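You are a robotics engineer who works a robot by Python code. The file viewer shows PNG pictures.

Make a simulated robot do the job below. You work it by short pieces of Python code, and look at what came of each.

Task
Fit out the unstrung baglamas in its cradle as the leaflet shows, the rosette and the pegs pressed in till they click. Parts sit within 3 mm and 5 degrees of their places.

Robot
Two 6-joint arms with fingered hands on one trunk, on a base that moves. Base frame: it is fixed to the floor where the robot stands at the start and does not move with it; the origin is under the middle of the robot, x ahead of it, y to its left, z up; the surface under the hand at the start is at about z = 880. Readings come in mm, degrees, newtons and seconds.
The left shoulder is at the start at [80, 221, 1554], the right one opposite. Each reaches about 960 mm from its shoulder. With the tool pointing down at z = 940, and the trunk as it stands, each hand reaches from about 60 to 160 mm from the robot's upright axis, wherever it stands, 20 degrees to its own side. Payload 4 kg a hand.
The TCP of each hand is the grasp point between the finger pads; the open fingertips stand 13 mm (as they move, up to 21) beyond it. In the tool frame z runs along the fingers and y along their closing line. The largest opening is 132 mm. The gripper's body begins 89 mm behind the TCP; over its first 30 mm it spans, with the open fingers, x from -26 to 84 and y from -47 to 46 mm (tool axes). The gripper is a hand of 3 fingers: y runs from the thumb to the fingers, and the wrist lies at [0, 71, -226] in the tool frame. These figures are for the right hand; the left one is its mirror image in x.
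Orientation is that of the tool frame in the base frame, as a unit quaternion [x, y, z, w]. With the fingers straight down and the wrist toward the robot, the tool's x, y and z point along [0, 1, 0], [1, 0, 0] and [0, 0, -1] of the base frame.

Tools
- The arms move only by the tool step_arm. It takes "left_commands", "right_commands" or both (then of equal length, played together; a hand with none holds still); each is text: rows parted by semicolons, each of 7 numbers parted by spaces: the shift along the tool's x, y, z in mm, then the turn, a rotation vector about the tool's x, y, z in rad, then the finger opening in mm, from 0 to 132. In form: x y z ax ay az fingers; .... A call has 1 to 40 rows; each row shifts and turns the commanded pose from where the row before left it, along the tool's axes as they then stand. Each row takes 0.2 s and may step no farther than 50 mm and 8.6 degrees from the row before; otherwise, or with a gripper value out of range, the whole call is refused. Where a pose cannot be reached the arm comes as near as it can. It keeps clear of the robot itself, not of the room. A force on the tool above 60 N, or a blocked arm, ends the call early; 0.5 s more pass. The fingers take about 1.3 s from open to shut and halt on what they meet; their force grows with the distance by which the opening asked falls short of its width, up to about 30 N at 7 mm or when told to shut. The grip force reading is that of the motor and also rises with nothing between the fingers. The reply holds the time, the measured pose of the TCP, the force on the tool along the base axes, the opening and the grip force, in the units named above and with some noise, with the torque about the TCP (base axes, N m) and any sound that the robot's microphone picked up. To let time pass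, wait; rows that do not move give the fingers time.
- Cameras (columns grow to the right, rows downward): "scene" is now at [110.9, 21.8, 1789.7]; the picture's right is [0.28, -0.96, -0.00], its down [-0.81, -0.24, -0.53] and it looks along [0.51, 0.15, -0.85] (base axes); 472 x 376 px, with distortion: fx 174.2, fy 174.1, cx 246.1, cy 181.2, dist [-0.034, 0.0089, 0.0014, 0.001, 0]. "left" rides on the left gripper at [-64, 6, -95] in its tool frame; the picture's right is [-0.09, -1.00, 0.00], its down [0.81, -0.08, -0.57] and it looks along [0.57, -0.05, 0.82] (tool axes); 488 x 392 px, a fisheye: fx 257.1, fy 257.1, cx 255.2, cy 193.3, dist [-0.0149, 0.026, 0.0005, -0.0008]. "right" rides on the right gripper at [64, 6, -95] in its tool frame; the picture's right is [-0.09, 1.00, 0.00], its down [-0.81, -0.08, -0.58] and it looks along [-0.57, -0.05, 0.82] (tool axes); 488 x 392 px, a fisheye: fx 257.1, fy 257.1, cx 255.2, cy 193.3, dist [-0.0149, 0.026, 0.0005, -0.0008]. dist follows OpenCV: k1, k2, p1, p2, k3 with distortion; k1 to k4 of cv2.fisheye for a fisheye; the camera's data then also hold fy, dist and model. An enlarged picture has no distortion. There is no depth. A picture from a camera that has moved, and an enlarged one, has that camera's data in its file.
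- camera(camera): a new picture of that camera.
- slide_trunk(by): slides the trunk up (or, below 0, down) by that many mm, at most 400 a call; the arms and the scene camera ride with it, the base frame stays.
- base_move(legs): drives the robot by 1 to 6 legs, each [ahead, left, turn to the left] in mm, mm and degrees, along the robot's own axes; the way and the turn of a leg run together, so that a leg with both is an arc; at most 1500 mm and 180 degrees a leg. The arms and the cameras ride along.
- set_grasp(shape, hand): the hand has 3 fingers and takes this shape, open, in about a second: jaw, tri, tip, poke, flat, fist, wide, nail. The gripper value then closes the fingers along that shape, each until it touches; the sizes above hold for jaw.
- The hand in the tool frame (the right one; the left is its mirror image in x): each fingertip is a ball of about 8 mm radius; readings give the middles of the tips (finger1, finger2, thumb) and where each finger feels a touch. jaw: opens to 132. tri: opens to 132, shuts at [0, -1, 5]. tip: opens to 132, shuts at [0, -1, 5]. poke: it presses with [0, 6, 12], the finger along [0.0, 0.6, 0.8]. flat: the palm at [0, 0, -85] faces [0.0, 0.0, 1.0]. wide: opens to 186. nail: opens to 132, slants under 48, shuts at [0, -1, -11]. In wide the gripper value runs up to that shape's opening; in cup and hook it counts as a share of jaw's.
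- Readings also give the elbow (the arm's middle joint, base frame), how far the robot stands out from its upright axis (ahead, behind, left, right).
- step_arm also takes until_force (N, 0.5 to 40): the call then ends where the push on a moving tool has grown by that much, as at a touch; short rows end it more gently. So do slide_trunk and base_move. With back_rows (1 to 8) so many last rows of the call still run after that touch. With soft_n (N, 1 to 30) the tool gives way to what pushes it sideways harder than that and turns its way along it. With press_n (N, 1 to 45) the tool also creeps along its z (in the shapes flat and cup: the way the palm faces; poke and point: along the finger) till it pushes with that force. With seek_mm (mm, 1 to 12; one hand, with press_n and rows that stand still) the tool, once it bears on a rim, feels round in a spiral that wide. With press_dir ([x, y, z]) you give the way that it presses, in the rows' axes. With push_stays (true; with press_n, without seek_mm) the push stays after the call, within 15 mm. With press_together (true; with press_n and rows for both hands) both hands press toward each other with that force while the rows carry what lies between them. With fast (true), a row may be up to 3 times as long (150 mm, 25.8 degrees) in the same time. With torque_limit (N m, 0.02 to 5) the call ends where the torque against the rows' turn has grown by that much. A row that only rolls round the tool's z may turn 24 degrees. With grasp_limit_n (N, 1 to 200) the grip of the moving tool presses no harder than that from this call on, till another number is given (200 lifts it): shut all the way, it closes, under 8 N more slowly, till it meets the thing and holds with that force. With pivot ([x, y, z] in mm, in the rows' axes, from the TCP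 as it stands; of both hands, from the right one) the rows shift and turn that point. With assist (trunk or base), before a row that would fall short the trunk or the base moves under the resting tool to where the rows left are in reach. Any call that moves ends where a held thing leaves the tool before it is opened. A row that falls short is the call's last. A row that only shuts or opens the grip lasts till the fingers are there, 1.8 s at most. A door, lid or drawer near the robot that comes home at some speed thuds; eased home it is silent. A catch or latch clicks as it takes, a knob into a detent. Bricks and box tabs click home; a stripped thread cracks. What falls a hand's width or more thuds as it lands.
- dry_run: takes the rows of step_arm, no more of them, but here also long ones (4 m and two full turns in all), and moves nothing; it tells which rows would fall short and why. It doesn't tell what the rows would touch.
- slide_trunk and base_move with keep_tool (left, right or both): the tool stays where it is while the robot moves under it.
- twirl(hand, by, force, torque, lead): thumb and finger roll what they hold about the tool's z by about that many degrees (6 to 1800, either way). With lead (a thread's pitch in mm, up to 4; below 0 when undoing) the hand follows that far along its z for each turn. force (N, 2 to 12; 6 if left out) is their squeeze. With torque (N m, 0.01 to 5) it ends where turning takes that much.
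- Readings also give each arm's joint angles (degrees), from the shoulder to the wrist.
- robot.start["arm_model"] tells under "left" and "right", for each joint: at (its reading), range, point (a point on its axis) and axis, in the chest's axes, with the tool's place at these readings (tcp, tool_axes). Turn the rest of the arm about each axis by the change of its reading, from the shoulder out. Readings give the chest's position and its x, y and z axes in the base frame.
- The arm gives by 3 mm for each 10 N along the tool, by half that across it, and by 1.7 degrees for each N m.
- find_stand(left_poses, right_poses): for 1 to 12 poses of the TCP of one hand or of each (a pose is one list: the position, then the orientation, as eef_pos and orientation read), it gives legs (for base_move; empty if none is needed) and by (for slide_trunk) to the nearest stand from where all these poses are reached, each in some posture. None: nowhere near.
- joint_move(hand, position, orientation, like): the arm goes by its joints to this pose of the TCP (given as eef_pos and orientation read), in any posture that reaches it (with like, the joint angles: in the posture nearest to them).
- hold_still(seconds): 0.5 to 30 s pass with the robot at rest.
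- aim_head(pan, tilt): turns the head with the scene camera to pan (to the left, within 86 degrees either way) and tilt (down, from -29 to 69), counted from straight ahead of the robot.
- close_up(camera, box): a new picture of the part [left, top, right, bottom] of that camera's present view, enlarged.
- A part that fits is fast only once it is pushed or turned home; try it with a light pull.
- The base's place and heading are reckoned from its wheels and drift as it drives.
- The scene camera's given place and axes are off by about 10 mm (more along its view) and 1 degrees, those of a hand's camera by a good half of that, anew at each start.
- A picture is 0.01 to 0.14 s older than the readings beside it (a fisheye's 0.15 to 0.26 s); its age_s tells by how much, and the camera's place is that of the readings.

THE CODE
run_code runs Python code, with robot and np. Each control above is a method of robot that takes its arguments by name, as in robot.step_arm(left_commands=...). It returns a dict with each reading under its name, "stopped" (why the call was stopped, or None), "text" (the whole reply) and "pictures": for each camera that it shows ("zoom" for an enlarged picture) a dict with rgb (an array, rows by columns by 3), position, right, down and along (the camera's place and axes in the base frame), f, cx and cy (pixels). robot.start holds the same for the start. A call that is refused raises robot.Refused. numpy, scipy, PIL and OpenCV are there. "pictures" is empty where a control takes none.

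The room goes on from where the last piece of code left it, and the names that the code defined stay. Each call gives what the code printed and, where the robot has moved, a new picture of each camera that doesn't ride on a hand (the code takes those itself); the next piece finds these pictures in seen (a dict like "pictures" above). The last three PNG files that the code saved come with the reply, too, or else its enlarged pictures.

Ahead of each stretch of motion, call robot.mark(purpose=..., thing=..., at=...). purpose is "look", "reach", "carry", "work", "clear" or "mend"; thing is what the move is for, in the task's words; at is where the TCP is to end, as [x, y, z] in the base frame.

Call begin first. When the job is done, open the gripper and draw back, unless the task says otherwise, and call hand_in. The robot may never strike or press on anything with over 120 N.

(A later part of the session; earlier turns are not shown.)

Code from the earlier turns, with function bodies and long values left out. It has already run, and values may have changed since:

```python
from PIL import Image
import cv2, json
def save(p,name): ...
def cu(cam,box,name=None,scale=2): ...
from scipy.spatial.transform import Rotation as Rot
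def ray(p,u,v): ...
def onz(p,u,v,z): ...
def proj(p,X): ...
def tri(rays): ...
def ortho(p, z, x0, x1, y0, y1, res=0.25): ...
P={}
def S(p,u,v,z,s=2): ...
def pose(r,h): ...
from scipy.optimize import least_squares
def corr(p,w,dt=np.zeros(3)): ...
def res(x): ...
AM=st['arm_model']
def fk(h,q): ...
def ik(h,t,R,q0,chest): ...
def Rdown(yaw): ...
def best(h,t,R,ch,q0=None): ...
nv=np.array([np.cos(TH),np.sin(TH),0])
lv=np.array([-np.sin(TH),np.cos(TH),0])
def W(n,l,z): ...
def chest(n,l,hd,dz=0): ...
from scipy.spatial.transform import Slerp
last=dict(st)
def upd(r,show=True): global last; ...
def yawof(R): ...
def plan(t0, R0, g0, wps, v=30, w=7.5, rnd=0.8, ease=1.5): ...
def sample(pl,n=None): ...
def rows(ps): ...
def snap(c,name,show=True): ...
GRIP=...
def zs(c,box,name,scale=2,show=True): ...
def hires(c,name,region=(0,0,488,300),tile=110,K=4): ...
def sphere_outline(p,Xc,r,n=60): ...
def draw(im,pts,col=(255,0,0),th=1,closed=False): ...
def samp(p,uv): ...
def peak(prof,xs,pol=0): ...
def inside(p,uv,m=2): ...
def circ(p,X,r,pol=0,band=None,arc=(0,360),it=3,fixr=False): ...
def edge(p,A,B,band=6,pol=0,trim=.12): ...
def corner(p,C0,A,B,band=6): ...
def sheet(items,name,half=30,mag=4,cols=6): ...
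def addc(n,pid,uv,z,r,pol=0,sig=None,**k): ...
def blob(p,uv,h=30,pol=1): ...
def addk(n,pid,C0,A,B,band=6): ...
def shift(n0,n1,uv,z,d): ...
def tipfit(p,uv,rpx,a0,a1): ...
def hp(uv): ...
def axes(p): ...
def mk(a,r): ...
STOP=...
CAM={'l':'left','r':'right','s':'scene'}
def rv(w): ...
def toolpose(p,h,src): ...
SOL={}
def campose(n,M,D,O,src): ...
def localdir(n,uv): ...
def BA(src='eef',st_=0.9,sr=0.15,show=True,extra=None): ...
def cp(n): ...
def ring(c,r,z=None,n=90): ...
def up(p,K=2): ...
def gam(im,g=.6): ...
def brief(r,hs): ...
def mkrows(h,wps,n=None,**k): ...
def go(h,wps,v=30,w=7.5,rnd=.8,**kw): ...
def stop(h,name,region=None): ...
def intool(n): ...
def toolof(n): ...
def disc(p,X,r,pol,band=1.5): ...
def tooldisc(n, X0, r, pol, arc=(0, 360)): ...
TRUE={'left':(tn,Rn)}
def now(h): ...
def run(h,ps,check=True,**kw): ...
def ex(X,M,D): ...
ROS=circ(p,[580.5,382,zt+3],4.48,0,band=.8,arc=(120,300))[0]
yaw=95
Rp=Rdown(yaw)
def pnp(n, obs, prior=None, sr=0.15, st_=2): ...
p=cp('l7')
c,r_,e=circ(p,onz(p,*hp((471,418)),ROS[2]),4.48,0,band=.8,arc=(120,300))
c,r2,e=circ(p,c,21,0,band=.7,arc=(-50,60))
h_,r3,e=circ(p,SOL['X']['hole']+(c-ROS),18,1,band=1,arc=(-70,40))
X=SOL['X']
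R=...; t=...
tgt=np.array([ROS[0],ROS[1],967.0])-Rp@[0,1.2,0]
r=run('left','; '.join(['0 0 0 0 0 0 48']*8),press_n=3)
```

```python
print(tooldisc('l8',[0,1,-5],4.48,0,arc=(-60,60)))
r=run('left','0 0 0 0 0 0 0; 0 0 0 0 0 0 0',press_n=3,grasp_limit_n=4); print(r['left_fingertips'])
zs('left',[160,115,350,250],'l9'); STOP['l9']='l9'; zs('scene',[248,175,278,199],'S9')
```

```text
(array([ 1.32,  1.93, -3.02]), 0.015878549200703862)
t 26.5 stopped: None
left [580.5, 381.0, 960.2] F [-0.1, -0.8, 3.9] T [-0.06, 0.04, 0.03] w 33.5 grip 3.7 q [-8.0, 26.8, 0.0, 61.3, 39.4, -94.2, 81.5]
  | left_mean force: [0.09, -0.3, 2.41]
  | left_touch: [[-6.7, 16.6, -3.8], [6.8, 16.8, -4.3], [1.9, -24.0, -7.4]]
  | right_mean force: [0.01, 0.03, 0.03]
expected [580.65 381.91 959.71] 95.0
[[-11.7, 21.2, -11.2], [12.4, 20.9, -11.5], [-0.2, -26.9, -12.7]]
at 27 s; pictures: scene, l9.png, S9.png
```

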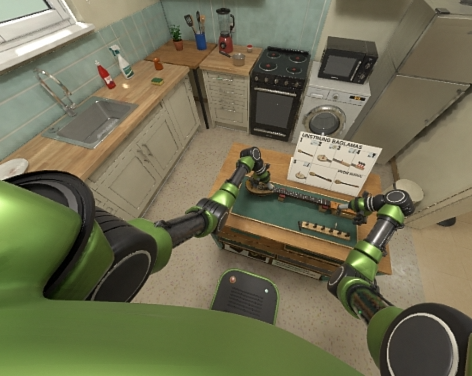

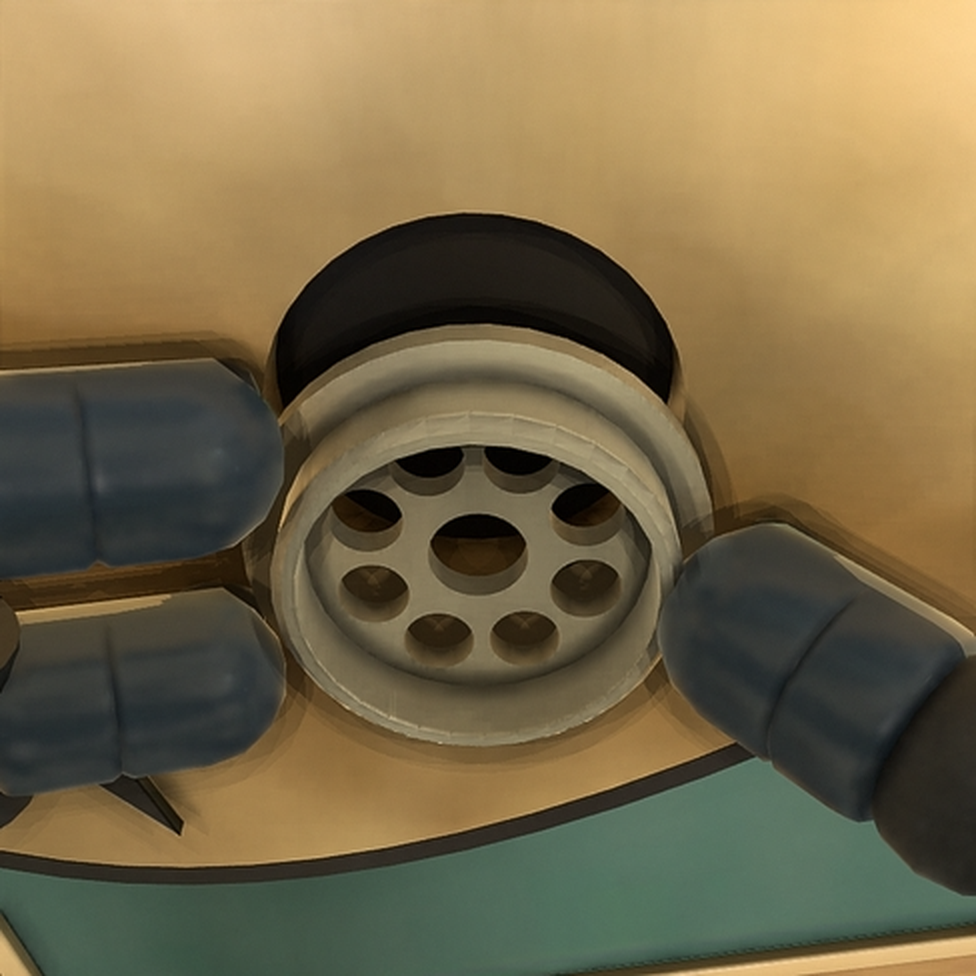

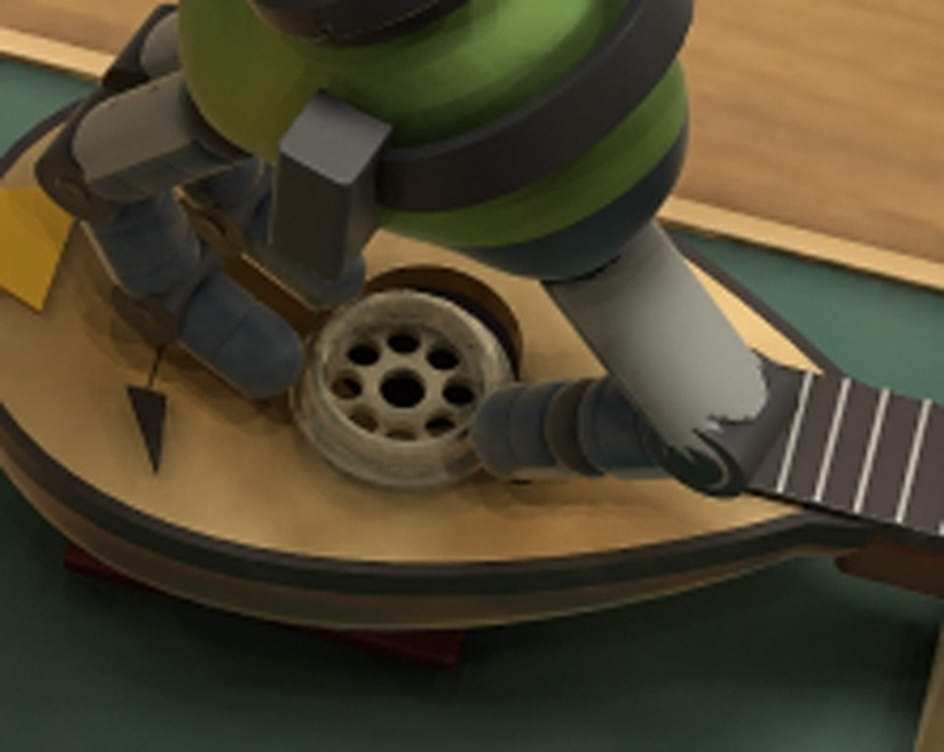

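```python
def rosfit(n,X0,flip,show=None):
    # full pose of the rosette's near face in the tool frame, from its nine holes
    p=intool(n); return p
print(tooldisc('l9',[1,-2.5,-4.9],4.48,0,arc=(-60,60)))
r=run('left','0 0 -2 0 0 0 0; 0 0 -2.5 0 0 0 0; 0 0 -2 0 0 0 0'); print(r['left_fingertips'])
zs('left',[160,115,350,250],'l10'); STOP['l10']='l10'; zs('scene',[248,175,278,199],'S10')
```

```text
(array([ 1.1 , -3.22, -3.89]), 0.016438457622408365)
t 27.5 stopped: None
left [579.0, 380.2, 965.0] F [-0.3, 0.2, -0.7] T [-0.01, 0.02, 0.03] w 32.9 grip 4.0 q [-8.0, 26.5, 0.0, 62.7, 39.4, -95.0, 82.1]
  | left_touch: [[-7.8, 17.1, -3.8], [6.8, 15.7, -3.7], [-0.1, -20.1, -11.2]]
expected [580.65 381.91 966.21] 95.0
[[-11.7, 21.2, -11.2], [12.4, 20.9, -11.5], [-0.2, -26.9, -12.7]]
at 27 s; pictures: scene, l10.png, S10.png
```

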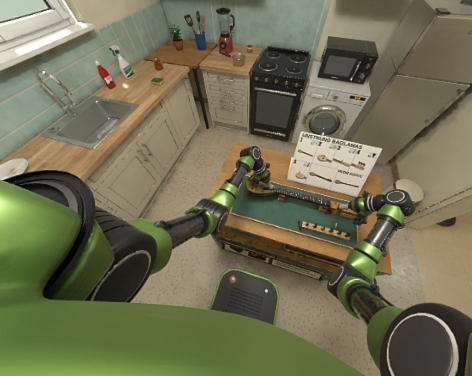

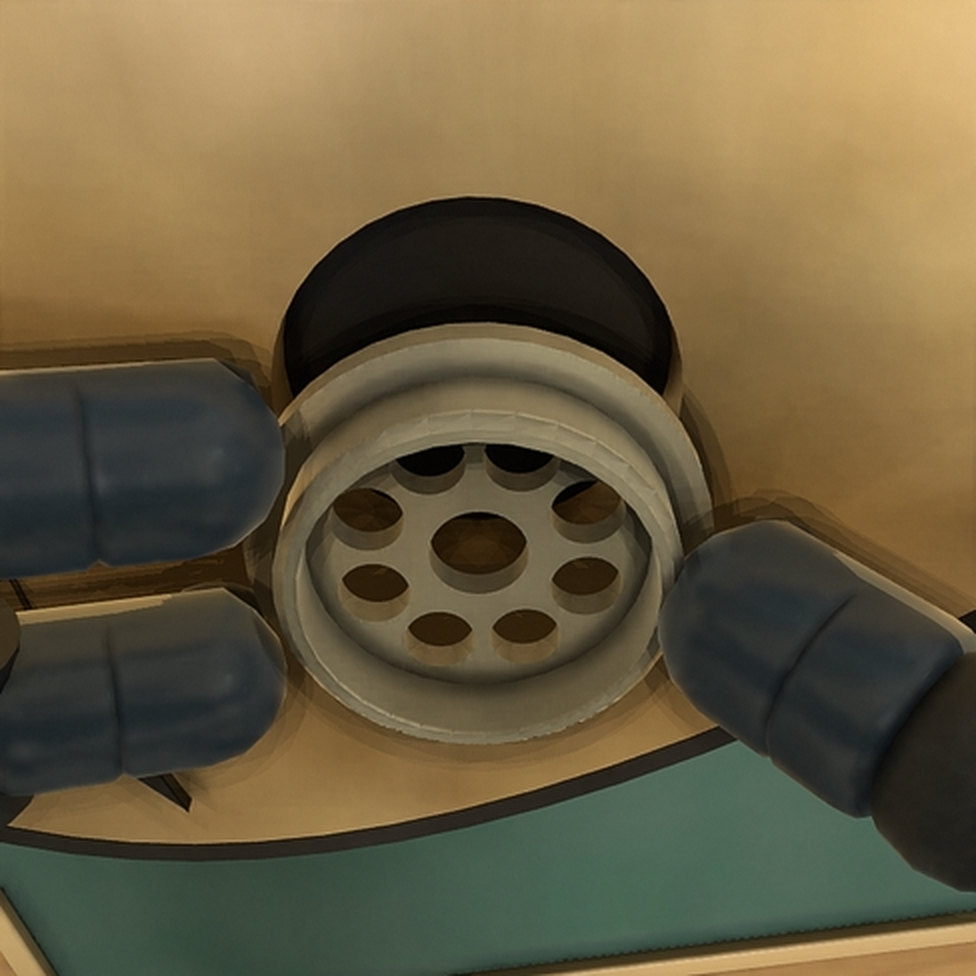

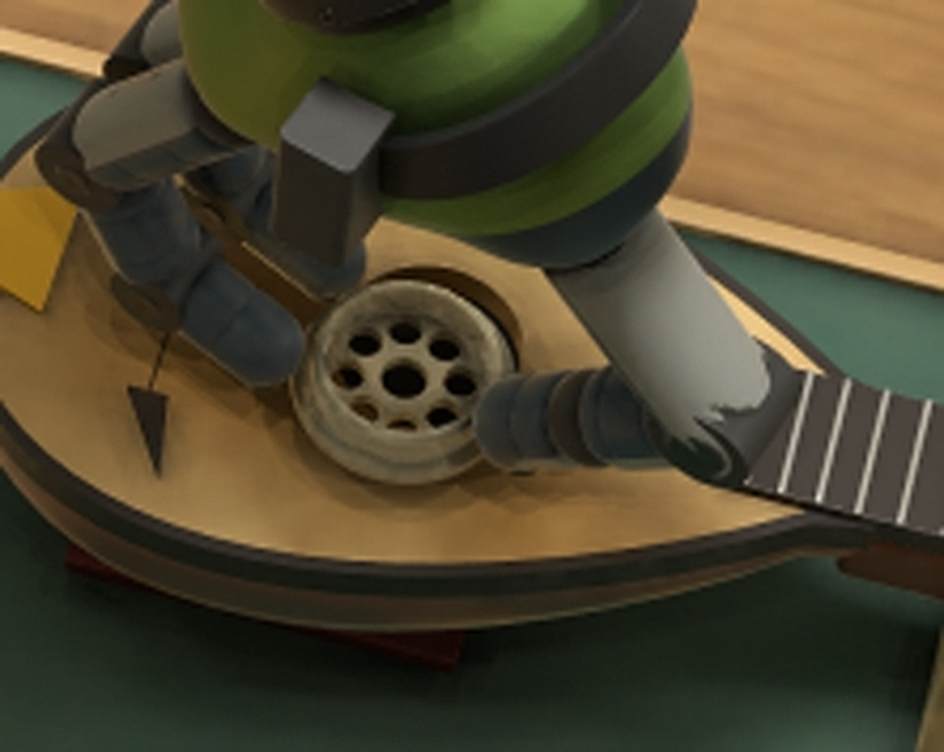

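```python
def arc3(c,r,a0=0,a1=360,n=40):
    th=np.radians(np.linspace(a0,a1,n,endpoint=False)); return np.array(c)+r*np.stack([np.cos(th),np.sin(th),0*th],1),np.stack([-np.sin(th),np.cos(th),0*th],1)
def seg3(a,b,n=20,trim=.08):
    a=np.array(a,float); b=np.array(b,float); t=np.linspace(trim,1-trim,n); return a+np.outer(t,b-a),np.tile((b-a)/np.linalg.norm(b-a),(n,1))
def track(p,curves,t,R,bands=(5,3,2,1.5),sig=(5,5,5,.2,.2,.2),name=None,zoom=2):
    X=np.vstack([c[0] for c in curves]); T=np.vstack([c[1] for c in curves]); t=np.array(t,float); t0=t.copy(); R0=R.copy(); x=np.zeros(6)
    for b in bands:
        Xw=t+X@R.T; uv=proj(p,Xw); tg=proj(p,Xw+.01*T@R.T)-uv; tg/=np.linalg.norm(tg,axis=1)[:,None]; nn=np.stack([-tg[:,1],tg[:,0]],1)
        xs=np.linspace(-b,b,max(int(4*b)+1,9)); S_=uv[:,None]+nn[:,None]*xs[None,:,None]; off,w=peak(samp(p,S_),xs); ok=inside(p,S_).all(1)&(np.abs(off)<b*.85)
        wt=np.minimum(w/np.median(w),1)*ok; q=uv+nn*off[:,None]
        f=lambda x:np.r_[((proj(p,t0+x[:3]+X@(rv(x[3:])@R0).T)-q)*nn).sum(1)*wt/.5,x/np.array(sig)]
        s=least_squares(f,x,loss='cauchy',f_scale=max(1,b/2.5),x_scale=[1,1,1,.03,.03,.03]); x=s.x; t=t0+x[:3]; R=rv(x[3:])@R0
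    if name:
        qq=up(p,zoom); im=gam(qq['rgb'],.7); uv=proj(qq,t+X@R.T)
        for u in uv: cv2.circle(im,tuple(np.round(u*16).astype(int)),16,(255,0,0),-1,cv2.LINE_AA,4)
        lo=np.maximum(uv.min(0)-90,0).astype(int); hi=(uv.max(0)+90).astype(int); Image.fromarray(im[lo[1]:hi[1],lo[0]:hi[0]]).save(name)
    return t,R,float(np.median(np.abs(s.fun[:-6][wt>0]))*.5)
# rosette frame: origin on the decorated face, z into the plug
def ros_under():
    cs=[arc3((0,0,3),4.48,-50,50,16),arc3((0,0,10),15.3,130,230,30),arc3((0,0,3),21,135,225,30),arc3((0,0,0),21,135,225,30),arc3((0,0,10),15.3,-50,50,30)]
    return cs
Rflip=np.diag([1.,-1,-1])
for n in ['l9','l10']:
    t,R,e=track(intool(n),ros_under(),[1,-3.2,-1.5],Rflip,sig=(5,5,5,.2,.2,.001),name=n+'.png'); print(n,t,R[:,2],e)
r=upd(robot.hold_still(seconds=4),False); brief(r,['left']); print(r['left_fingertips'])
zs('left',[160,115,350,250],'l11',show=False); STOP['l11']='l11'
t,R,e=track(intool('l11'),ros_under(),t,R,sig=(5,5,5,.2,.2,.001),name='l11.png'); print(t,R[:,2],e)
```

```text
l9 [ 0.26 -3.23 -1.9 ] [-0.01  0.01 -1.  ] 0.19438349839663624
l10 [-0.34 -3.46 -3.52] [-0.04  0.02 -1.  ] 0.2234986746689715
t 31.5 stopped: None
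left [579.2, 380.2, 965.1] F [-0.3, 0.6, 0.8] T [0.01, -0.01, -0.02] w 32.9 grip 4.1 q [-8.0, 26.5, 0.0, 62.7, 39.4, -95.0, 82.2]
  | left_mean force: [-0.03, -0.03, -0.06]
  | left_touch: [[-7.5, 17.0, -3.8], [7.3, 16.0, -3.0], [-0.9, -20.6, -11.1]]
  | right_mean force: [-0.01, 0.05, 0.15]
[[-11.7, 21.2, -11.2], [12.4, 20.9, -11.5], [-0.2, -26.9, -12.7]]
[-0.45 -3.1  -3.78] [-0.05 -0.01 -1.  ] 0.20411102933151498
at 31 s; pictures: scene, l9.png, l10.png, l11.png
```

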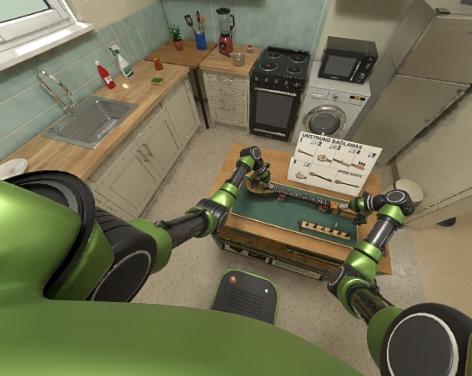

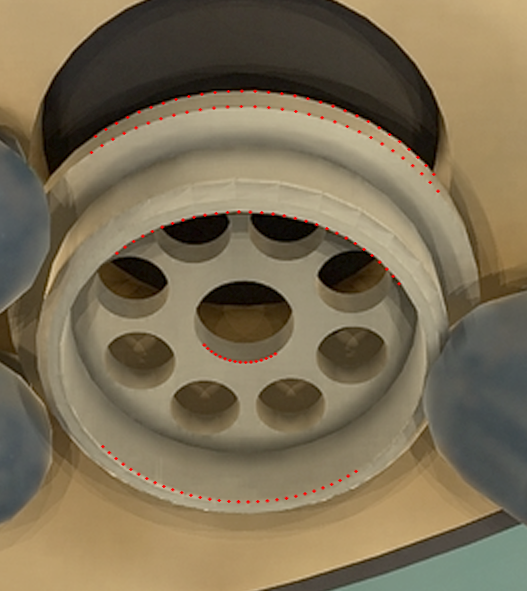

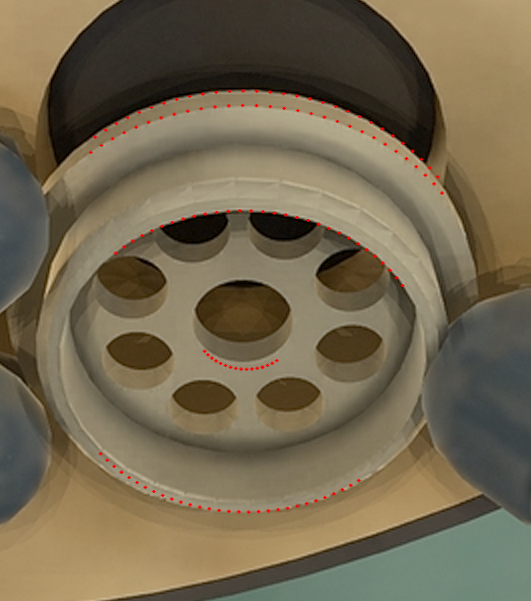

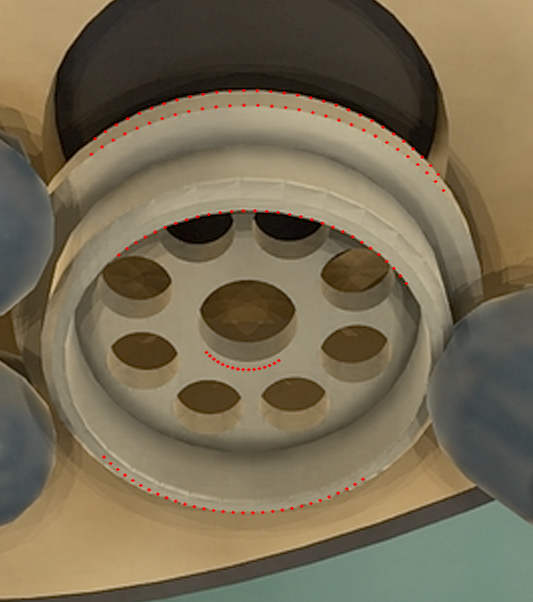

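```python
def g(n): return cv2.cvtColor(P[n]['rgb'],cv2.COLOR_RGB2GRAY).astype(np.float32)
def shiftat(a,b,u,v,h=14):
    A=g(a)[v-h:v+h,u-h:u+h]; Wm=np.array([[1,0,u-h],[0,1,v-h]],np.float32); _,Wm=cv2.findTransformECC(A,g(b),Wm,cv2.MOTION_TRANSLATION,(3,100,1e-5)); return Wm[:,2]-[u-h,v-h]
for a,b in [('l9','l10'),('l10','l11')]:
    print(a,b,[np.round(shiftat(a,b,u,v),2).tolist() for u,v in [(187,292),(293,290),(240,272),(220,316),(262,315),(240,215)]], P[a]['f'])
CH=(np.array(last['chest position']),np.array(last['chest axes']).T)
def frame(z,y):
    z=np.array(z,float); z/=np.linalg.norm(z); y=np.array(y,float); y=y-z*(y@z); y/=np.linalg.norm(y); return np.stack([np.cross(y,z),y,z],1)
ZV=np.array([0,0,1.])
c=W(640,-30,1060)
for h,sg in [('left',-1),('right',1)]:
    for el in ([0,20] if h=='left' else [0,-20]):
        z=sg*lv*np.cos(np.radians(el))+ZV*np.sin(np.radians(el))
        for roll in range(0,360,45):
            up_=np.cross(sg*nv,z); y=np.cos(np.radians(roll))*up_+np.sin(np.radians(roll))*nv; R=frame(z,y)
            s=[np.round(q).astype(int).tolist() for q in best(h,c,R,CH)]
            print(h,el,roll,'cam dz',round(((1 if h=='right' else -1)*R[:,0])[2],2),s)
```

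```text
l9 l10 [[0.37, -1.61], [0.34, -1.89], [0.61, -0.56], [0.3, -1.81], [0.37, -2.27], [0.52, -1.25]] 607.6
l10 l11 [[0.01, -0.03], [0.04, -0.11], [0.06, 0.53], [0.02, -0.03], [-0.01, -0.05], [0.17, -0.02]] 607.6
left 0 0 cam dz 0.0 [[-10, 19, 0, 64, 51, -78, -89]]
left 0 45 cam dz 0.71 [[-9, 31, 0, 40, 57, -100, -64]]
left 0 90 cam dz 1.0 []
left 0 135 cam dz 0.71 []
left 0 180 cam dz 0.0 []
left 0 225 cam dz -0.71 [[-12, 20, 0, 39, -44, 74, -85], [-12, 20, 0, 39, 136, -74, 95]]
left 0 270 cam dz -1.0 [[-12, 10, 0, 63, 110, -41, 155]]
left 0 315 cam dz -0.71 [[-12, 11, 0, 71, 61, -50, -129]]
left 20 0 cam dz -0.0 [[-9, 26, 0, 37, 75, -74, -113]]
left 20 45 cam dz 0.66 []
left 20 90 cam dz 0.94 []
left 20 135 cam dz 0.66 []
left 20 180 cam dz 0.0 []
left 20 225 cam dz -0.66 []
left 20 270 cam dz -0.94 [[-14, 22, 0, 30, 142, -62, 134], [-14, 22, 0, 30, -39, 62, -46]]
left 20 315 cam dz -0.66 [[-11, 17, 0, 48, 98, -52, -157], [-11, 17, 0, 48, -82, 52, 23]]
right 0 0 cam dz 0.0 [[12, 18, 0, 64, 49, -94, -103]]
right 0 45 cam dz 0.71 [[11, 31, 0, 41, 48, -114, -75]]
right 0 90 cam dz 1.0 []
right 0 135 cam dz 0.71 []
right 0 180 cam dz 0.0 []
right 0 225 cam dz -0.71 [[13, 20, 0, 40, 122, -89, 108], [13, 20, 0, 40, -58, 89, -72]]
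right 0 270 cam dz -1.0 [[13, 10, 0, 64, -82, 64, -18], [13, 10, 0, 64, 98, -64, 162]]
right 0 315 cam dz -0.71 [[13, 11, 0, 72, 64, -70, -141]]
right -20 0 cam dz -0.0 [[7, 16, 0, 80, 30, -99, -93]]
right -20 45 cam dz 0.66 []
right -20 90 cam dz 0.94 []
right -20 135 cam dz 0.66 []
right -20 180 cam dz 0.0 [[13, 23, 0, 46, 105, -108, 74], [13, 23, 0, 46, -75, 108, -106]]
right -20 225 cam dz -0.66 [[13, 12, 0, 67, -78, 78, -62], [13, 12, 0, 67, 102, -78, 118]]
right -20 270 cam dz -0.94 []
right -20 315 cam dz -0.66 [[9, 8, 0, 87, 41, -73, -131]]
at 31 s; pictures: none, as the robot has not moved
```

```python
def fkfast(h):
    m=AM[h]; idx=[0,1,3,4,5,6]; ax=np.array([m['axis'][i] for i in idx]); ax/=np.linalg.norm(ax,axis=1)[:,None]; pt=np.array([m['point'][i] for i in idx]); at=np.radians([m['at'][i] for i in idx]); tc=np.array(m['tcp']); U,_,V=np.linalg.svd(np.array(m['tool_axes']).T); TR=U@V
    K=[np.array([[0,-a[2],a[1]],[a[2],0,-a[0]],[-a[1],a[0],0]]) for a in ax]; K2=[k@k for k in K]
    def f(q):
        R=np.eye(3); t=np.zeros(3); A=[];O=[]
        for i in range(6):
            A.append(R@ax[i]); O.append(R@pt[i]+t); d=q[i]-at[i]; Ri=np.eye(3)+np.sin(d)*K[i]+(1-np.cos(d))*K2[i]; t=t+R@(pt[i]-Ri@pt[i]); R=R@Ri
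        p=R@tc+t; A=np.array(A); return p,R@TR,np.vstack([np.cross(A,p-np.array(O)).T,200*A.T])
    return f,np.array([m['range'][i] for i in idx])
FK={h:fkfast(h) for h in ['left','right']}
def follow(h,poses,q0=None):
    f,rg=FK[h]; q=np.radians(np.delete(np.array(last[h+'_joint angles'] if q0 is None else q0,float),2)) if q0 is None or len(q0)==7 else np.radians(q0); out=[]; mg=999
    for t,R,*_ in poses:
        tl=CH[1].T@(t-CH[0]); Rl=CH[1].T@R
        for k in range(8):
            p,Rq,J=f(q); E=Rl@Rq.T; e=np.r_[tl-p,100*np.array([E[2,1]-E[1,2],E[0,2]-E[2,0],E[1,0]-E[0,1]])]
            if np.linalg.norm(e)<.3: break
            q=q+np.clip(np.linalg.solve(J.T@J+4*np.eye(6),J.T@e),-.3,.3)
        else: return out,-99
        d=np.degrees(q); out.append(d); mg=min(mg,(d-rg[:,0]).min(),(rg[:,1]-d).min(),d[2]-15,abs(d[4])-15)
    return out,mg
def line(t0,R0,t1,R1,n=14):
    sl=Slerp([0,1],Rot.from_matrix(np.array([R0,R1]))); return [(t0+(t1-t0)*s,sl(s).as_matrix()) for s in np.linspace(0,1,n)]
def low(h,t,R):
    sx=1 if h=='right' else -1
    return min((t+R@np.array(c))[2]-r for c,r in [((0,71,-226),60),((0,0,-120),55),((64*sx,6,-95),30),((0,65,-45),22),((0,-65,-45),15)])
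TRUE['right']=toolof('R2'); tL,RL=TRUE['left']; tR,RR=TRUE['right']; tL=tL+[0,0,40]
out=[]
for n_ in (570,610):
  for z_ in (1060,1100,1140):
    for az in (-25,0,25):
      for el in (-15,0,15):
        d=Rot.from_euler('z',az,degrees=True).apply(-lv)*np.cos(np.radians(el))+ZV*np.sin(np.radians(el)); c=W(n_,-20,z_)
        u=frame(d,ZV); 
        for roll in range(135,300,22):
            y=np.cos(np.radians(roll))*u[:,1]+np.sin(np.radians(roll))*np.cross(u[:,1],d); RLh=frame(d,y)
            if low('left',c,RLh)<975: continue
            ql,ml=follow('left',line(tL,RL,c,RLh,10))
            if ml<6: continue
            for sg in (1,-1):
                RRh=frame(-d,sg*RLh[:,0])
                if low('right',c,RRh)<975: continue
                qr,mr=follow('right',line(tR,RR,c,RRh,10)[1:])
                if mr>3: out.append((round(min(ml,mr)),n_,z_,az,el,roll,sg,np.round(ql[-1]).tolist(),np.round(qr[-1]).tolist(),round(low('left',c,RLh)),round(low('right',c,RRh))))
print(len(out))
for z_ in (1060,1100,1140):
    for o in sorted([o for o in out if o[2]==z_],reverse=True)[:8]: print(o)
```

```text
24
(7, 610, 1100, -25, 0, 267, 1, [-8.0, 21.0, 55.0, 98.0, -69.0, 162.0], [10.0, -4.0, 99.0, 48.0, -80.0, -79.0], 1006, 1020)
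(7, 610, 1100, -25, 0, 245, -1, [-8.0, 25.0, 44.0, 113.0, -78.0, 134.0], [12.0, 6.0, 64.0, 123.0, -106.0, 46.0], 1009, 976)
(7, 570, 1100, -25, 15, 267, -1, [-10.0, 17.0, 49.0, 113.0, -73.0, 157.0], [14.0, -7.0, 89.0, 116.0, -85.0, 75.0], 978, 1027)
(7, 570, 1100, -25, 0, 267, 1, [-9.0, 13.0, 66.0, 97.0, -67.0, 165.0], [12.0, -10.0, 105.0, 48.0, -81.0, -79.0], 1006, 1020)
(7, 570, 1100, -25, 0, 245, -1, [-9.0, 16.0, 57.0, 112.0, -75.0, 138.0], [13.0, -0.0, 72.0, 123.0, -106.0, 47.0], 1009, 976)
(5, 610, 1100, 0, 15, 267, -1, [-13.0, 7.0, 64.0, 130.0, -49.0, 146.0], [12.0, 16.0, 61.0, 112.0, -108.0, 80.0], 978, 1027)
(5, 610, 1100, 0, -15, 179, 1, [-8.0, 15.0, 62.0, 116.0, -89.0, 74.0], [12.0, 6.0, 66.0, 112.0, -67.0, 163.0], 1027, 980)
(5, 570, 1100, 0, -15, 179, 1, [-9.0, 8.0, 72.0, 116.0, -87.0, 76.0], [13.0, -1.0, 73.0, 111.0, -68.0, 164.0], 1027, 980)
(7, 610, 1140, -25, 15, 267, -1, [-9.0, 22.0, 50.0, 112.0, -71.0, 163.0], [12.0, -3.0, 91.0, 116.0, -81.0, 81.0], 1018, 1067)
(7, 610, 1140, -25, 0, 245, -1, [-8.0, 21.0, 57.0, 110.0, -74.0, 143.0], [12.0, 4.0, 75.0, 124.0, -101.0, 52.0], 1049, 1016)
(6, 610, 1140, -25, 15, 245, -1, [-10.0, 26.0, 38.0, 126.0, -82.0, 136.0], [13.0, 1.0, 88.0, 111.0, -94.0, 65.0], 993, 1073)
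(6, 570, 1140, -25, 15, 245, -1, [-11.0, 17.0, 53.0, 126.0, -78.0, 140.0], [14.0, -5.0, 94.0, 111.0, -96.0, 66.0], 993, 1073)
(6, 570, 1140, -25, 0, 245, -1, [-9.0, 13.0, 68.0, 110.0, -73.0, 146.0], [13.0, -3.0, 82.0, 124.0, -102.0, 54.0], 1049, 1016)
(5, 610, 1140, 0, 0, 157, 1, [-9.0, 22.0, 49.0, 123.0, -108.0, 51.0], [13.0, 3.0, 82.0, 108.0, -67.0, 150.0], 1015, 1049)
(5, 610, 1140, 0, -15, 157, 1, [-8.0, 18.0, 66.0, 111.0, -100.0, 63.0], [11.0, 5.0, 69.0, 126.0, -71.0, 143.0], 1072, 995)
(5, 570, 1140, 0, 0, 157, 1, [-10.0, 14.0, 61.0, 124.0, -106.0, 54.0], [14.0, -3.0, 88.0, 108.0, -68.0, 151.0], 1015, 1049)
at 31 s; pictures: none, as the robot has not moved
```

```python
el=-15; d=-lv*np.cos(np.radians(el))+ZV*np.sin(np.radians(el)); c=W(600,-15,1108); RLh=frame(d,-ZV); RLh=RLh@rv([0,0,0])
for roll in (180,172,165):
    u=frame(d,ZV); y=np.cos(np.radians(roll))*u[:,1]+np.sin(np.radians(roll))*np.cross(u[:,1],d); RLh=frame(d,y); RRh=frame(-d,RLh[:,0])
    tL,RL=TRUE['left']; tR,RR=TRUE['right']
    rosW=c+RLh@[0.3,-3.2,-1.9]; tRf=rosW-RRh@[0,1.3,3.2]; tRp=tRf-45*RRh[:,2]
    plL=plan(tL,RL,0,[(tL+[0,0,35],RL,0,15),(c,RLh,0)],v=22,w=5.5,rnd=1.0)
    Rm=Slerp([0,1],Rot.from_matrix(np.array([RR,RRh])))(0.3).as_matrix()
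    plR=plan(tR,RR,60,[(tR*.75+tRp*.25+[0,0,22],Rm,60),(tRp,RRh,58)],rnd=1.0)
    n=max(len(sample(plL)),len(sample(plR)))-1; psL=sample(plL,n); psR=sample(plR,n)
    ql,ml=follow('left',psL); qr,mr=follow('right',psR); print(roll,n,ml,mr,np.round(ql[-1]),np.round(qr[-1]),min(low('left',t,R) for t,R,_ in psL[6:]),min(low('right',t,R) for t,R,_ in psR))
    print(robot.dry_run(left_commands=rows(psL),right_commands=rows(psR))['text'])
```

```text
180 20 15.608468549447522 3.8628147603535723 [ -8.  12.  67. 116. -88.  77.] [ 18.   6.  66. 109. -72. 166.] 1026.3694463115125 980.6145366627088
every row is in reach
left fingertips at the last pose, as now bent (base frame): [[567.0, 224.0, 1090.0], [545.0, 215.0, 1090.0], [560.0, 209.0, 1137.0]]
right fingertips at the last pose, as now bent (base frame): [[542.0, 160.0, 1089.0], [544.0, 154.0, 1112.0], [615.0, 184.0, 1100.0]]
172 20 15.393958332379384 3.730097737018724 [ -8.  14.  65. 115. -93.  71.] [ 18.   7.  63. 115. -74. 156.] 1026.4698765708508 971.1742931487893
every row is in reach
left fingertips at the last pose, as now bent (base frame): [[570.0, 224.0, 1091.0], [548.0, 216.0, 1088.0], [556.0, 208.0, 1137.0]]
right fingertips at the last pose, as now bent (base frame): [[542.0, 162.0, 1083.0], [541.0, 155.0, 1106.0], [614.0, 183.0, 1105.0]]
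165 20 15.213461300899482 3.608975458659188 [ -8.  16.  63. 113. -97.  65.] [ 17.   7.  60. 120. -77. 148.] 1026.621842571679 963.0092146646385
every row is in reach
left fingertips at the last pose, as now bent (base frame): [[572.0, 225.0, 1094.0], [550.0, 218.0, 1087.0], [553.0, 207.0, 1137.0]]
right fingertips at the last pose, as now bent (base frame): [[544.0, 163.0, 1079.0], [540.0, 155.0, 1102.0], [613.0, 181.0, 1110.0]]
at 31 s; pictures: scene
```

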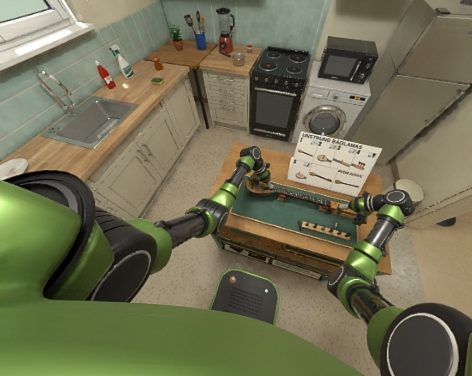

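```python
roll=177
y=np.cos(np.radians(roll))*u[:,1]+np.sin(np.radians(roll))*np.cross(u[:,1],d); RLh=frame(d,y); RRh=frame(-d,RLh[:,0])
rosW=c+RLh@[0.3,-3.2,-1.9]; tRf=rosW-RRh@[0,1.3,3.2]; tRp=tRf-40*RRh[:,2]
plL=plan(tL,RL,0,[(tL+[0,0,35],RL,0,15),(c,RLh,0)],v=22,w=5.5,rnd=1.0)
Rm=Slerp([0,1],Rot.from_matrix(np.array([RR,RRh])))(0.3).as_matrix()
plR=plan(tR,RR,60,[(tR*.75+tRp*.25+[0,0,22],Rm,60),(tRp,RRh,58)],rnd=1.0)
n=max(len(sample(plL)),len(sample(plR)))-1; psL=sample(plL,n); psR=sample(plR,n)
tx=robot.dry_run(left_commands=rows(psL)+'; 0 0 0 0 0 0 0',right_commands=rows(psR)+'; 0 0 40 0 0 0 58')['text']; print(tx)
def run2(psL,psR,**kw):
    r=upd(robot.step_arm(left_commands=rows(psL),right_commands=rows(psR),**kw),False); brief(r,['left','right'])
    for h,ps in (('left',psL),('right',psR)): TRUE[h]=ps[-1][:2]; GRIP[h]=ps[-1][2]
    return r
if 'fall short' not in tx:
    robot.mark(purpose='mend',thing='rosette: pass it to the right hand to turn it face up',at=tRf.tolist())
    r=run2(psL,psR)
    zs('right',[160,70,350,260],'r3'); STOP['r3']='r3'; zs('left',[160,115,350,250],'l12'); STOP['l12']='l12'
```

```text
every row is in reach
left fingertips at the last pose, as now bent (base frame): [[569.0, 224.0, 1090.0], [546.0, 215.0, 1089.0], [559.0, 209.0, 1137.0]]
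right fingertips at the last pose, as now bent (base frame): [[526.0, 201.0, 1098.0], [527.0, 195.0, 1121.0], [599.0, 224.0, 1113.0]]
t 36.8 stopped: None
left [563.2, 205.4, 1106.7] F [0.4, -0.2, -0.6] T [-0.01, 0.0, -0.04] w 32.0 grip 4.1 q [-8.1, 12.3, 0.0, 67.6, 115.5, -89.7, 75.2]
right [578.8, 170.5, 1100.5] F [0.6, -0.8, 0.5] T [-0.01, 0.01, 0.02] w 58.8 grip 0.1 q [17.1, 4.9, 0.0, 66.9, 111.3, -71.7, 162.9]
  | left_touch: [[-7.0, 16.6, -2.3], [6.9, 16.7, -3.4], [0.3, -20.2, -10.2]]
at 37 s; pictures: scene, r3.png, l12.png
```

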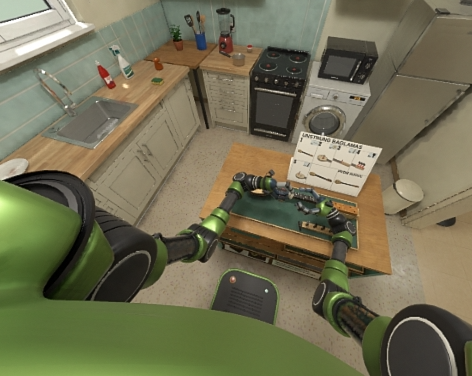

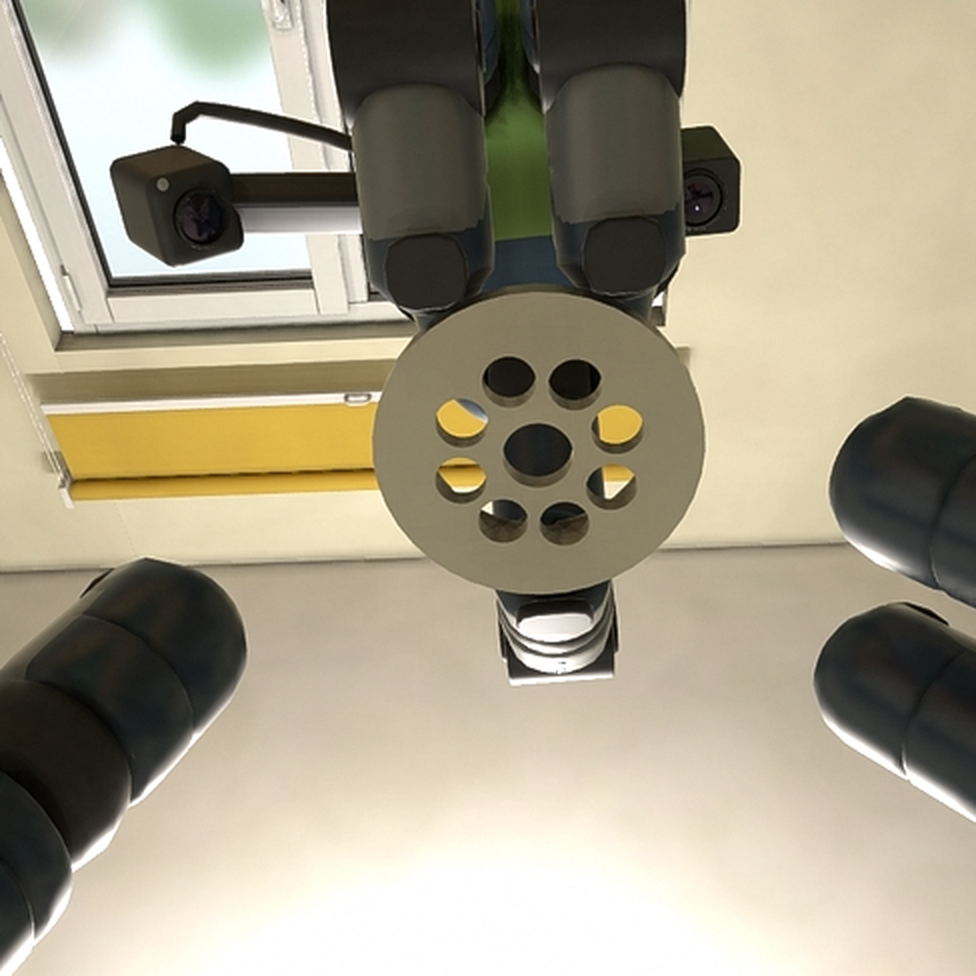

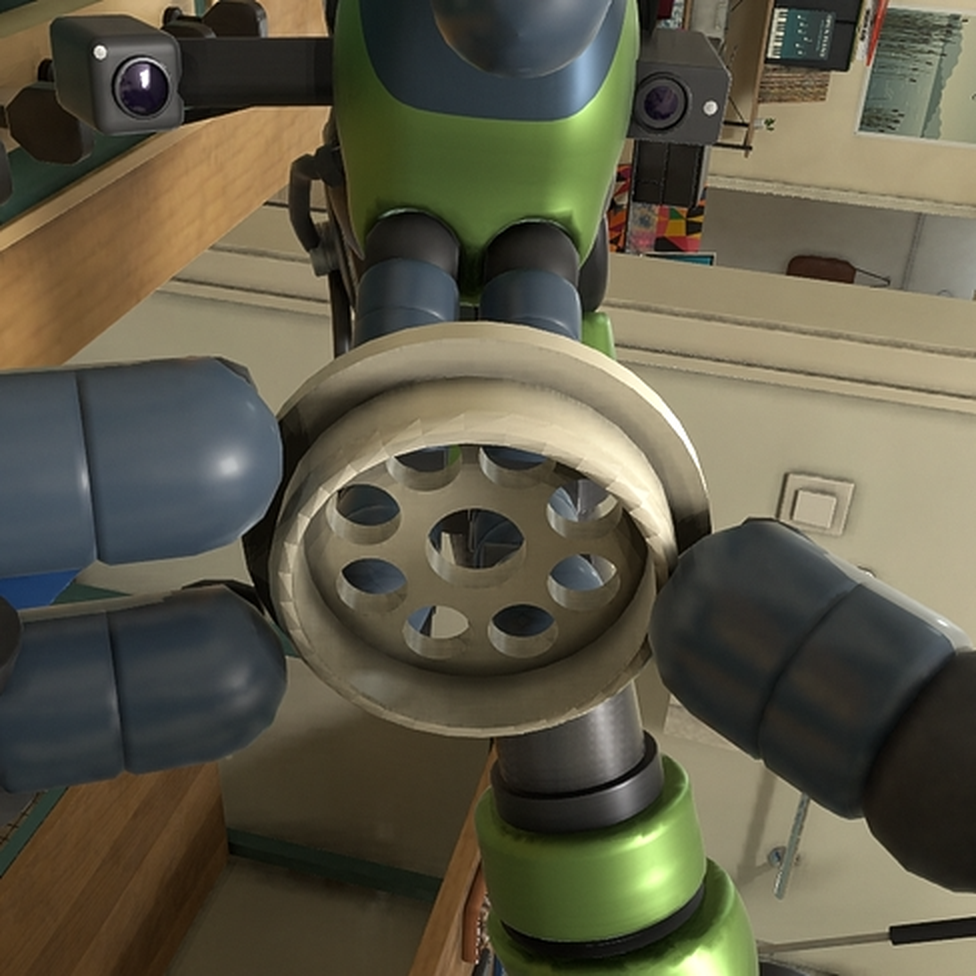

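```python
def ros_face(ang,side=1,rim=True):
    # side=+1: camera on +x of the object frame
    a=0 if side>0 else 180
    cs=[arc3((0,0,0),21,a+100,a+260,60),arc3((0,0,0),21,a-95,a+95,60),arc3((0,0,0),4.48,a-80,a+80,14),arc3((0,0,0),4.48,a+130,a+230,10)]
    for k in range(8):
        c=10.58*np.array([np.cos(np.radians(ang+45*k)),np.sin(np.radians(ang+45*k)),0]); cs+=[arc3(c,3.27,a-80,a+80,10),arc3(c,3.27,a+130,a+230,6)]
    return cs
p=intool('r3'); X,e=tooldisc('r3',onz(p,*hp((539,452)),41),21,0); print(X,e)
hs=[onz(p,*hp(uv),X[2])-X for uv in [(509,379),(575,383),(617,428),(612,486),(564,524),(503,521),(460,480),(461,422)]]
ang=np.degrees(np.angle(sum(np.exp(8j*np.arctan2(h[1],h[0])) for h in hs)))/8; print(ang)
t,R,e=track(p,ros_face(ang),X,np.eye(3),bands=(3,2,1.5,1.5),name='a.png'); print(t,np.degrees(Rot.from_matrix(R).as_rotvec()),e); rt,rR=t,R
```

```text
[ 0.37  1.79 41.43] 0.09191096601572468
-15.134963289039502
[ 0.52  1.65 40.91] [-1.33  1.06 -0.19] 0.09939627715403837
at 37 s; pictures: a.png
```

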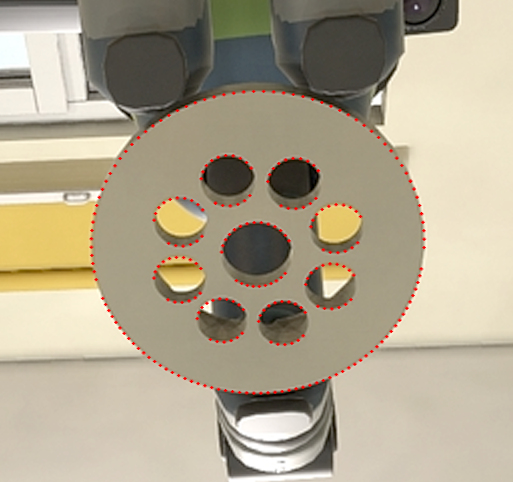

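```python
tR,RR=TRUE['right']; w=Rot.from_matrix(rR).as_rotvec()*[.8,.8,0]; R1=RR@rv(w); t1=tR+RR@rt-R1@[0,1.3,3.2]
r=go('right',[(t1,R1,50)],v=14,rnd=.7); print(r.get('left_touch'),r.get('right_touch'))
zs('right',[175,105,345,250],'r4',show=True); STOP['r4']='r4'
t,R,e=track(intool('r4'),ros_face(ang),[0,1.3,3.2],np.eye(3),bands=(9,5,3,2,1.5),name='a.png'); print(t,np.degrees(Rot.from_matrix(R).as_rotvec()),e)
```

```text
t 38.1 stopped: None
right [563.9, 204.5, 1110.0] F [0.0, -0.1, 0.1] T [-0.01, 0.03, 0.01] w 49.8 grip 0.2 q [11.8, 3.1, 0.0, 71.2, 111.7, -66.9, 163.3]
  | left_touch: [[-6.9, 17.2, -3.1], [6.8, 16.7, -2.8], [0.1, -20.5, -9.6]]
expected [ 565.8   202.28 1109.75] -158.24
[[-6.9, 17.2, -3.1], [6.8, 16.7, -2.8], [0.1, -20.5, -9.6]] None
[-0.48  1.34  2.62] [-0.28  0.36 -0.24] 0.12525432186657318
at 38 s; pictures: scene, r4.png, a.png
```

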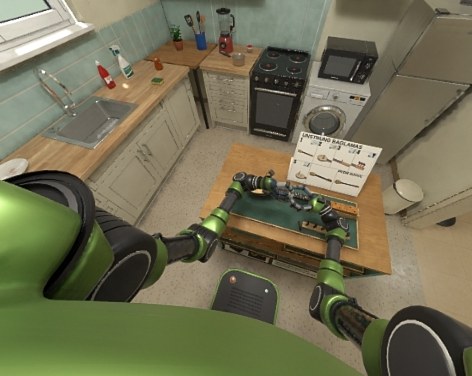

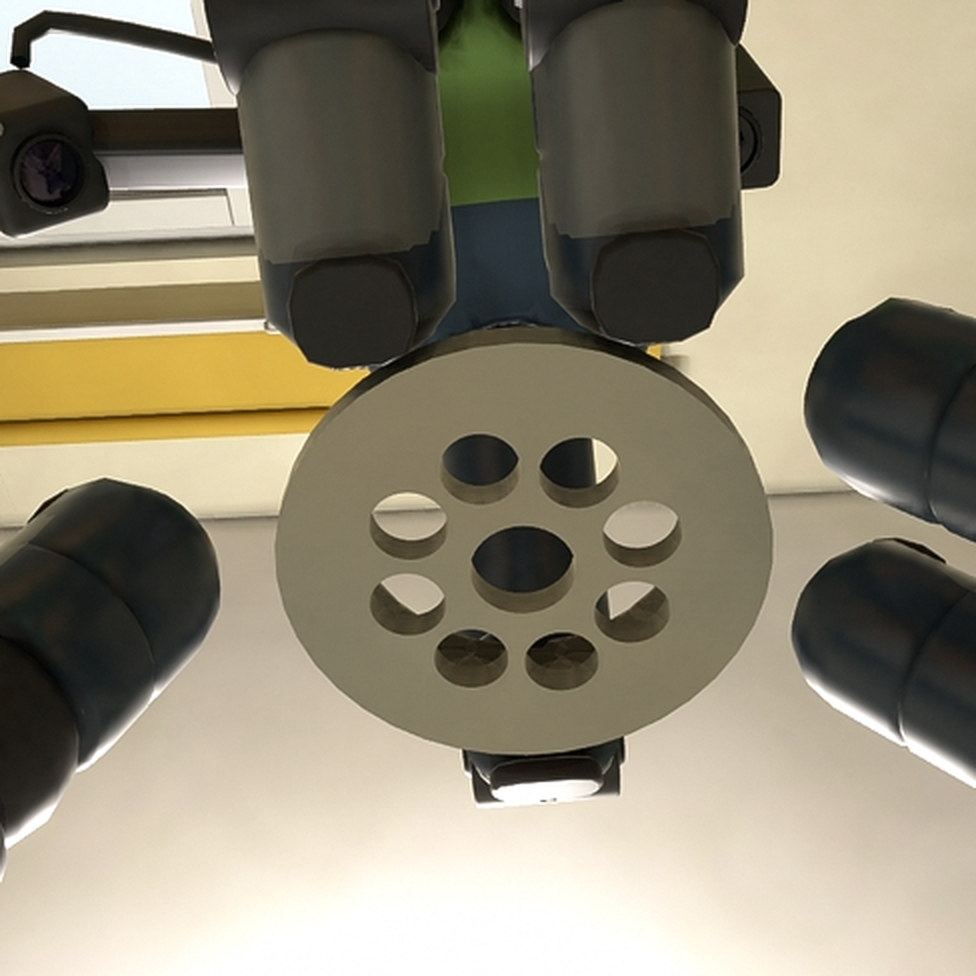

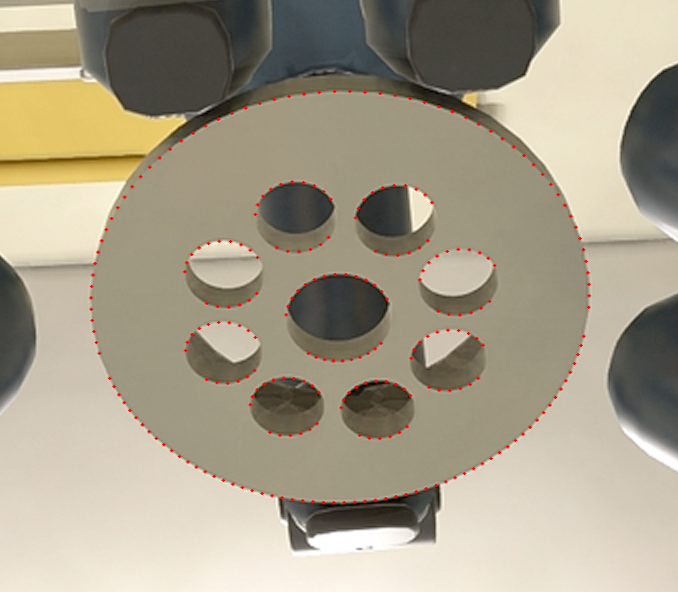

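```python
r=run('right','0 0 0 0 0 0 30; 0 0 0 0 0 0 30',grasp_limit_n=3.5); print(r['right_fingertips'],r['left_gripper_width'])
zs('right',[175,105,345,250],'r5',show=True); STOP['r5']='r5'; zs('left',[160,105,350,290],'l13'); STOP['l13']='l13'
t,R,e=track(intool('r5'),ros_face(ang),t,R,bands=(9,5,3,2,1.5)); print(t,np.degrees(Rot.from_matrix(R).as_rotvec()),e)
```

```text
t 39.5 stopped: None
right [563.5, 204.8, 1109.9] F [-0.4, 0.4, 0.3] T [-0.01, 0.01, 0.01] w 37.1 grip 3.8 q [11.7, 3.1, 0.0, 71.2, 111.7, -66.8, 163.2]
  | left_mean force: [0.37, -0.18, -0.18]
  | left_touch: [[-7.6, 16.9, -2.5], [7.1, 16.0, -3.3], [-0.5, -19.3, -11.8]]
  | right_mean force: [-1.0, 0.04, 0.22]
  | right_touch: [[7.7, 19.3, 3.8], [-8.8, 18.3, 4.1], [0.0, -20.9, 4.4]]
expected [ 565.8   202.28 1109.75] -158.24
[[12.4, 25.3, 4.4], [-11.5, 25.6, 5.2], [0.6, -28.6, 3.5]] 32.0
[-0.74  0.49  1.2 ] [-0.68  0.11  0.19] 0.12041383018595353
at 40 s; pictures: scene, r5.png, l13.png
```

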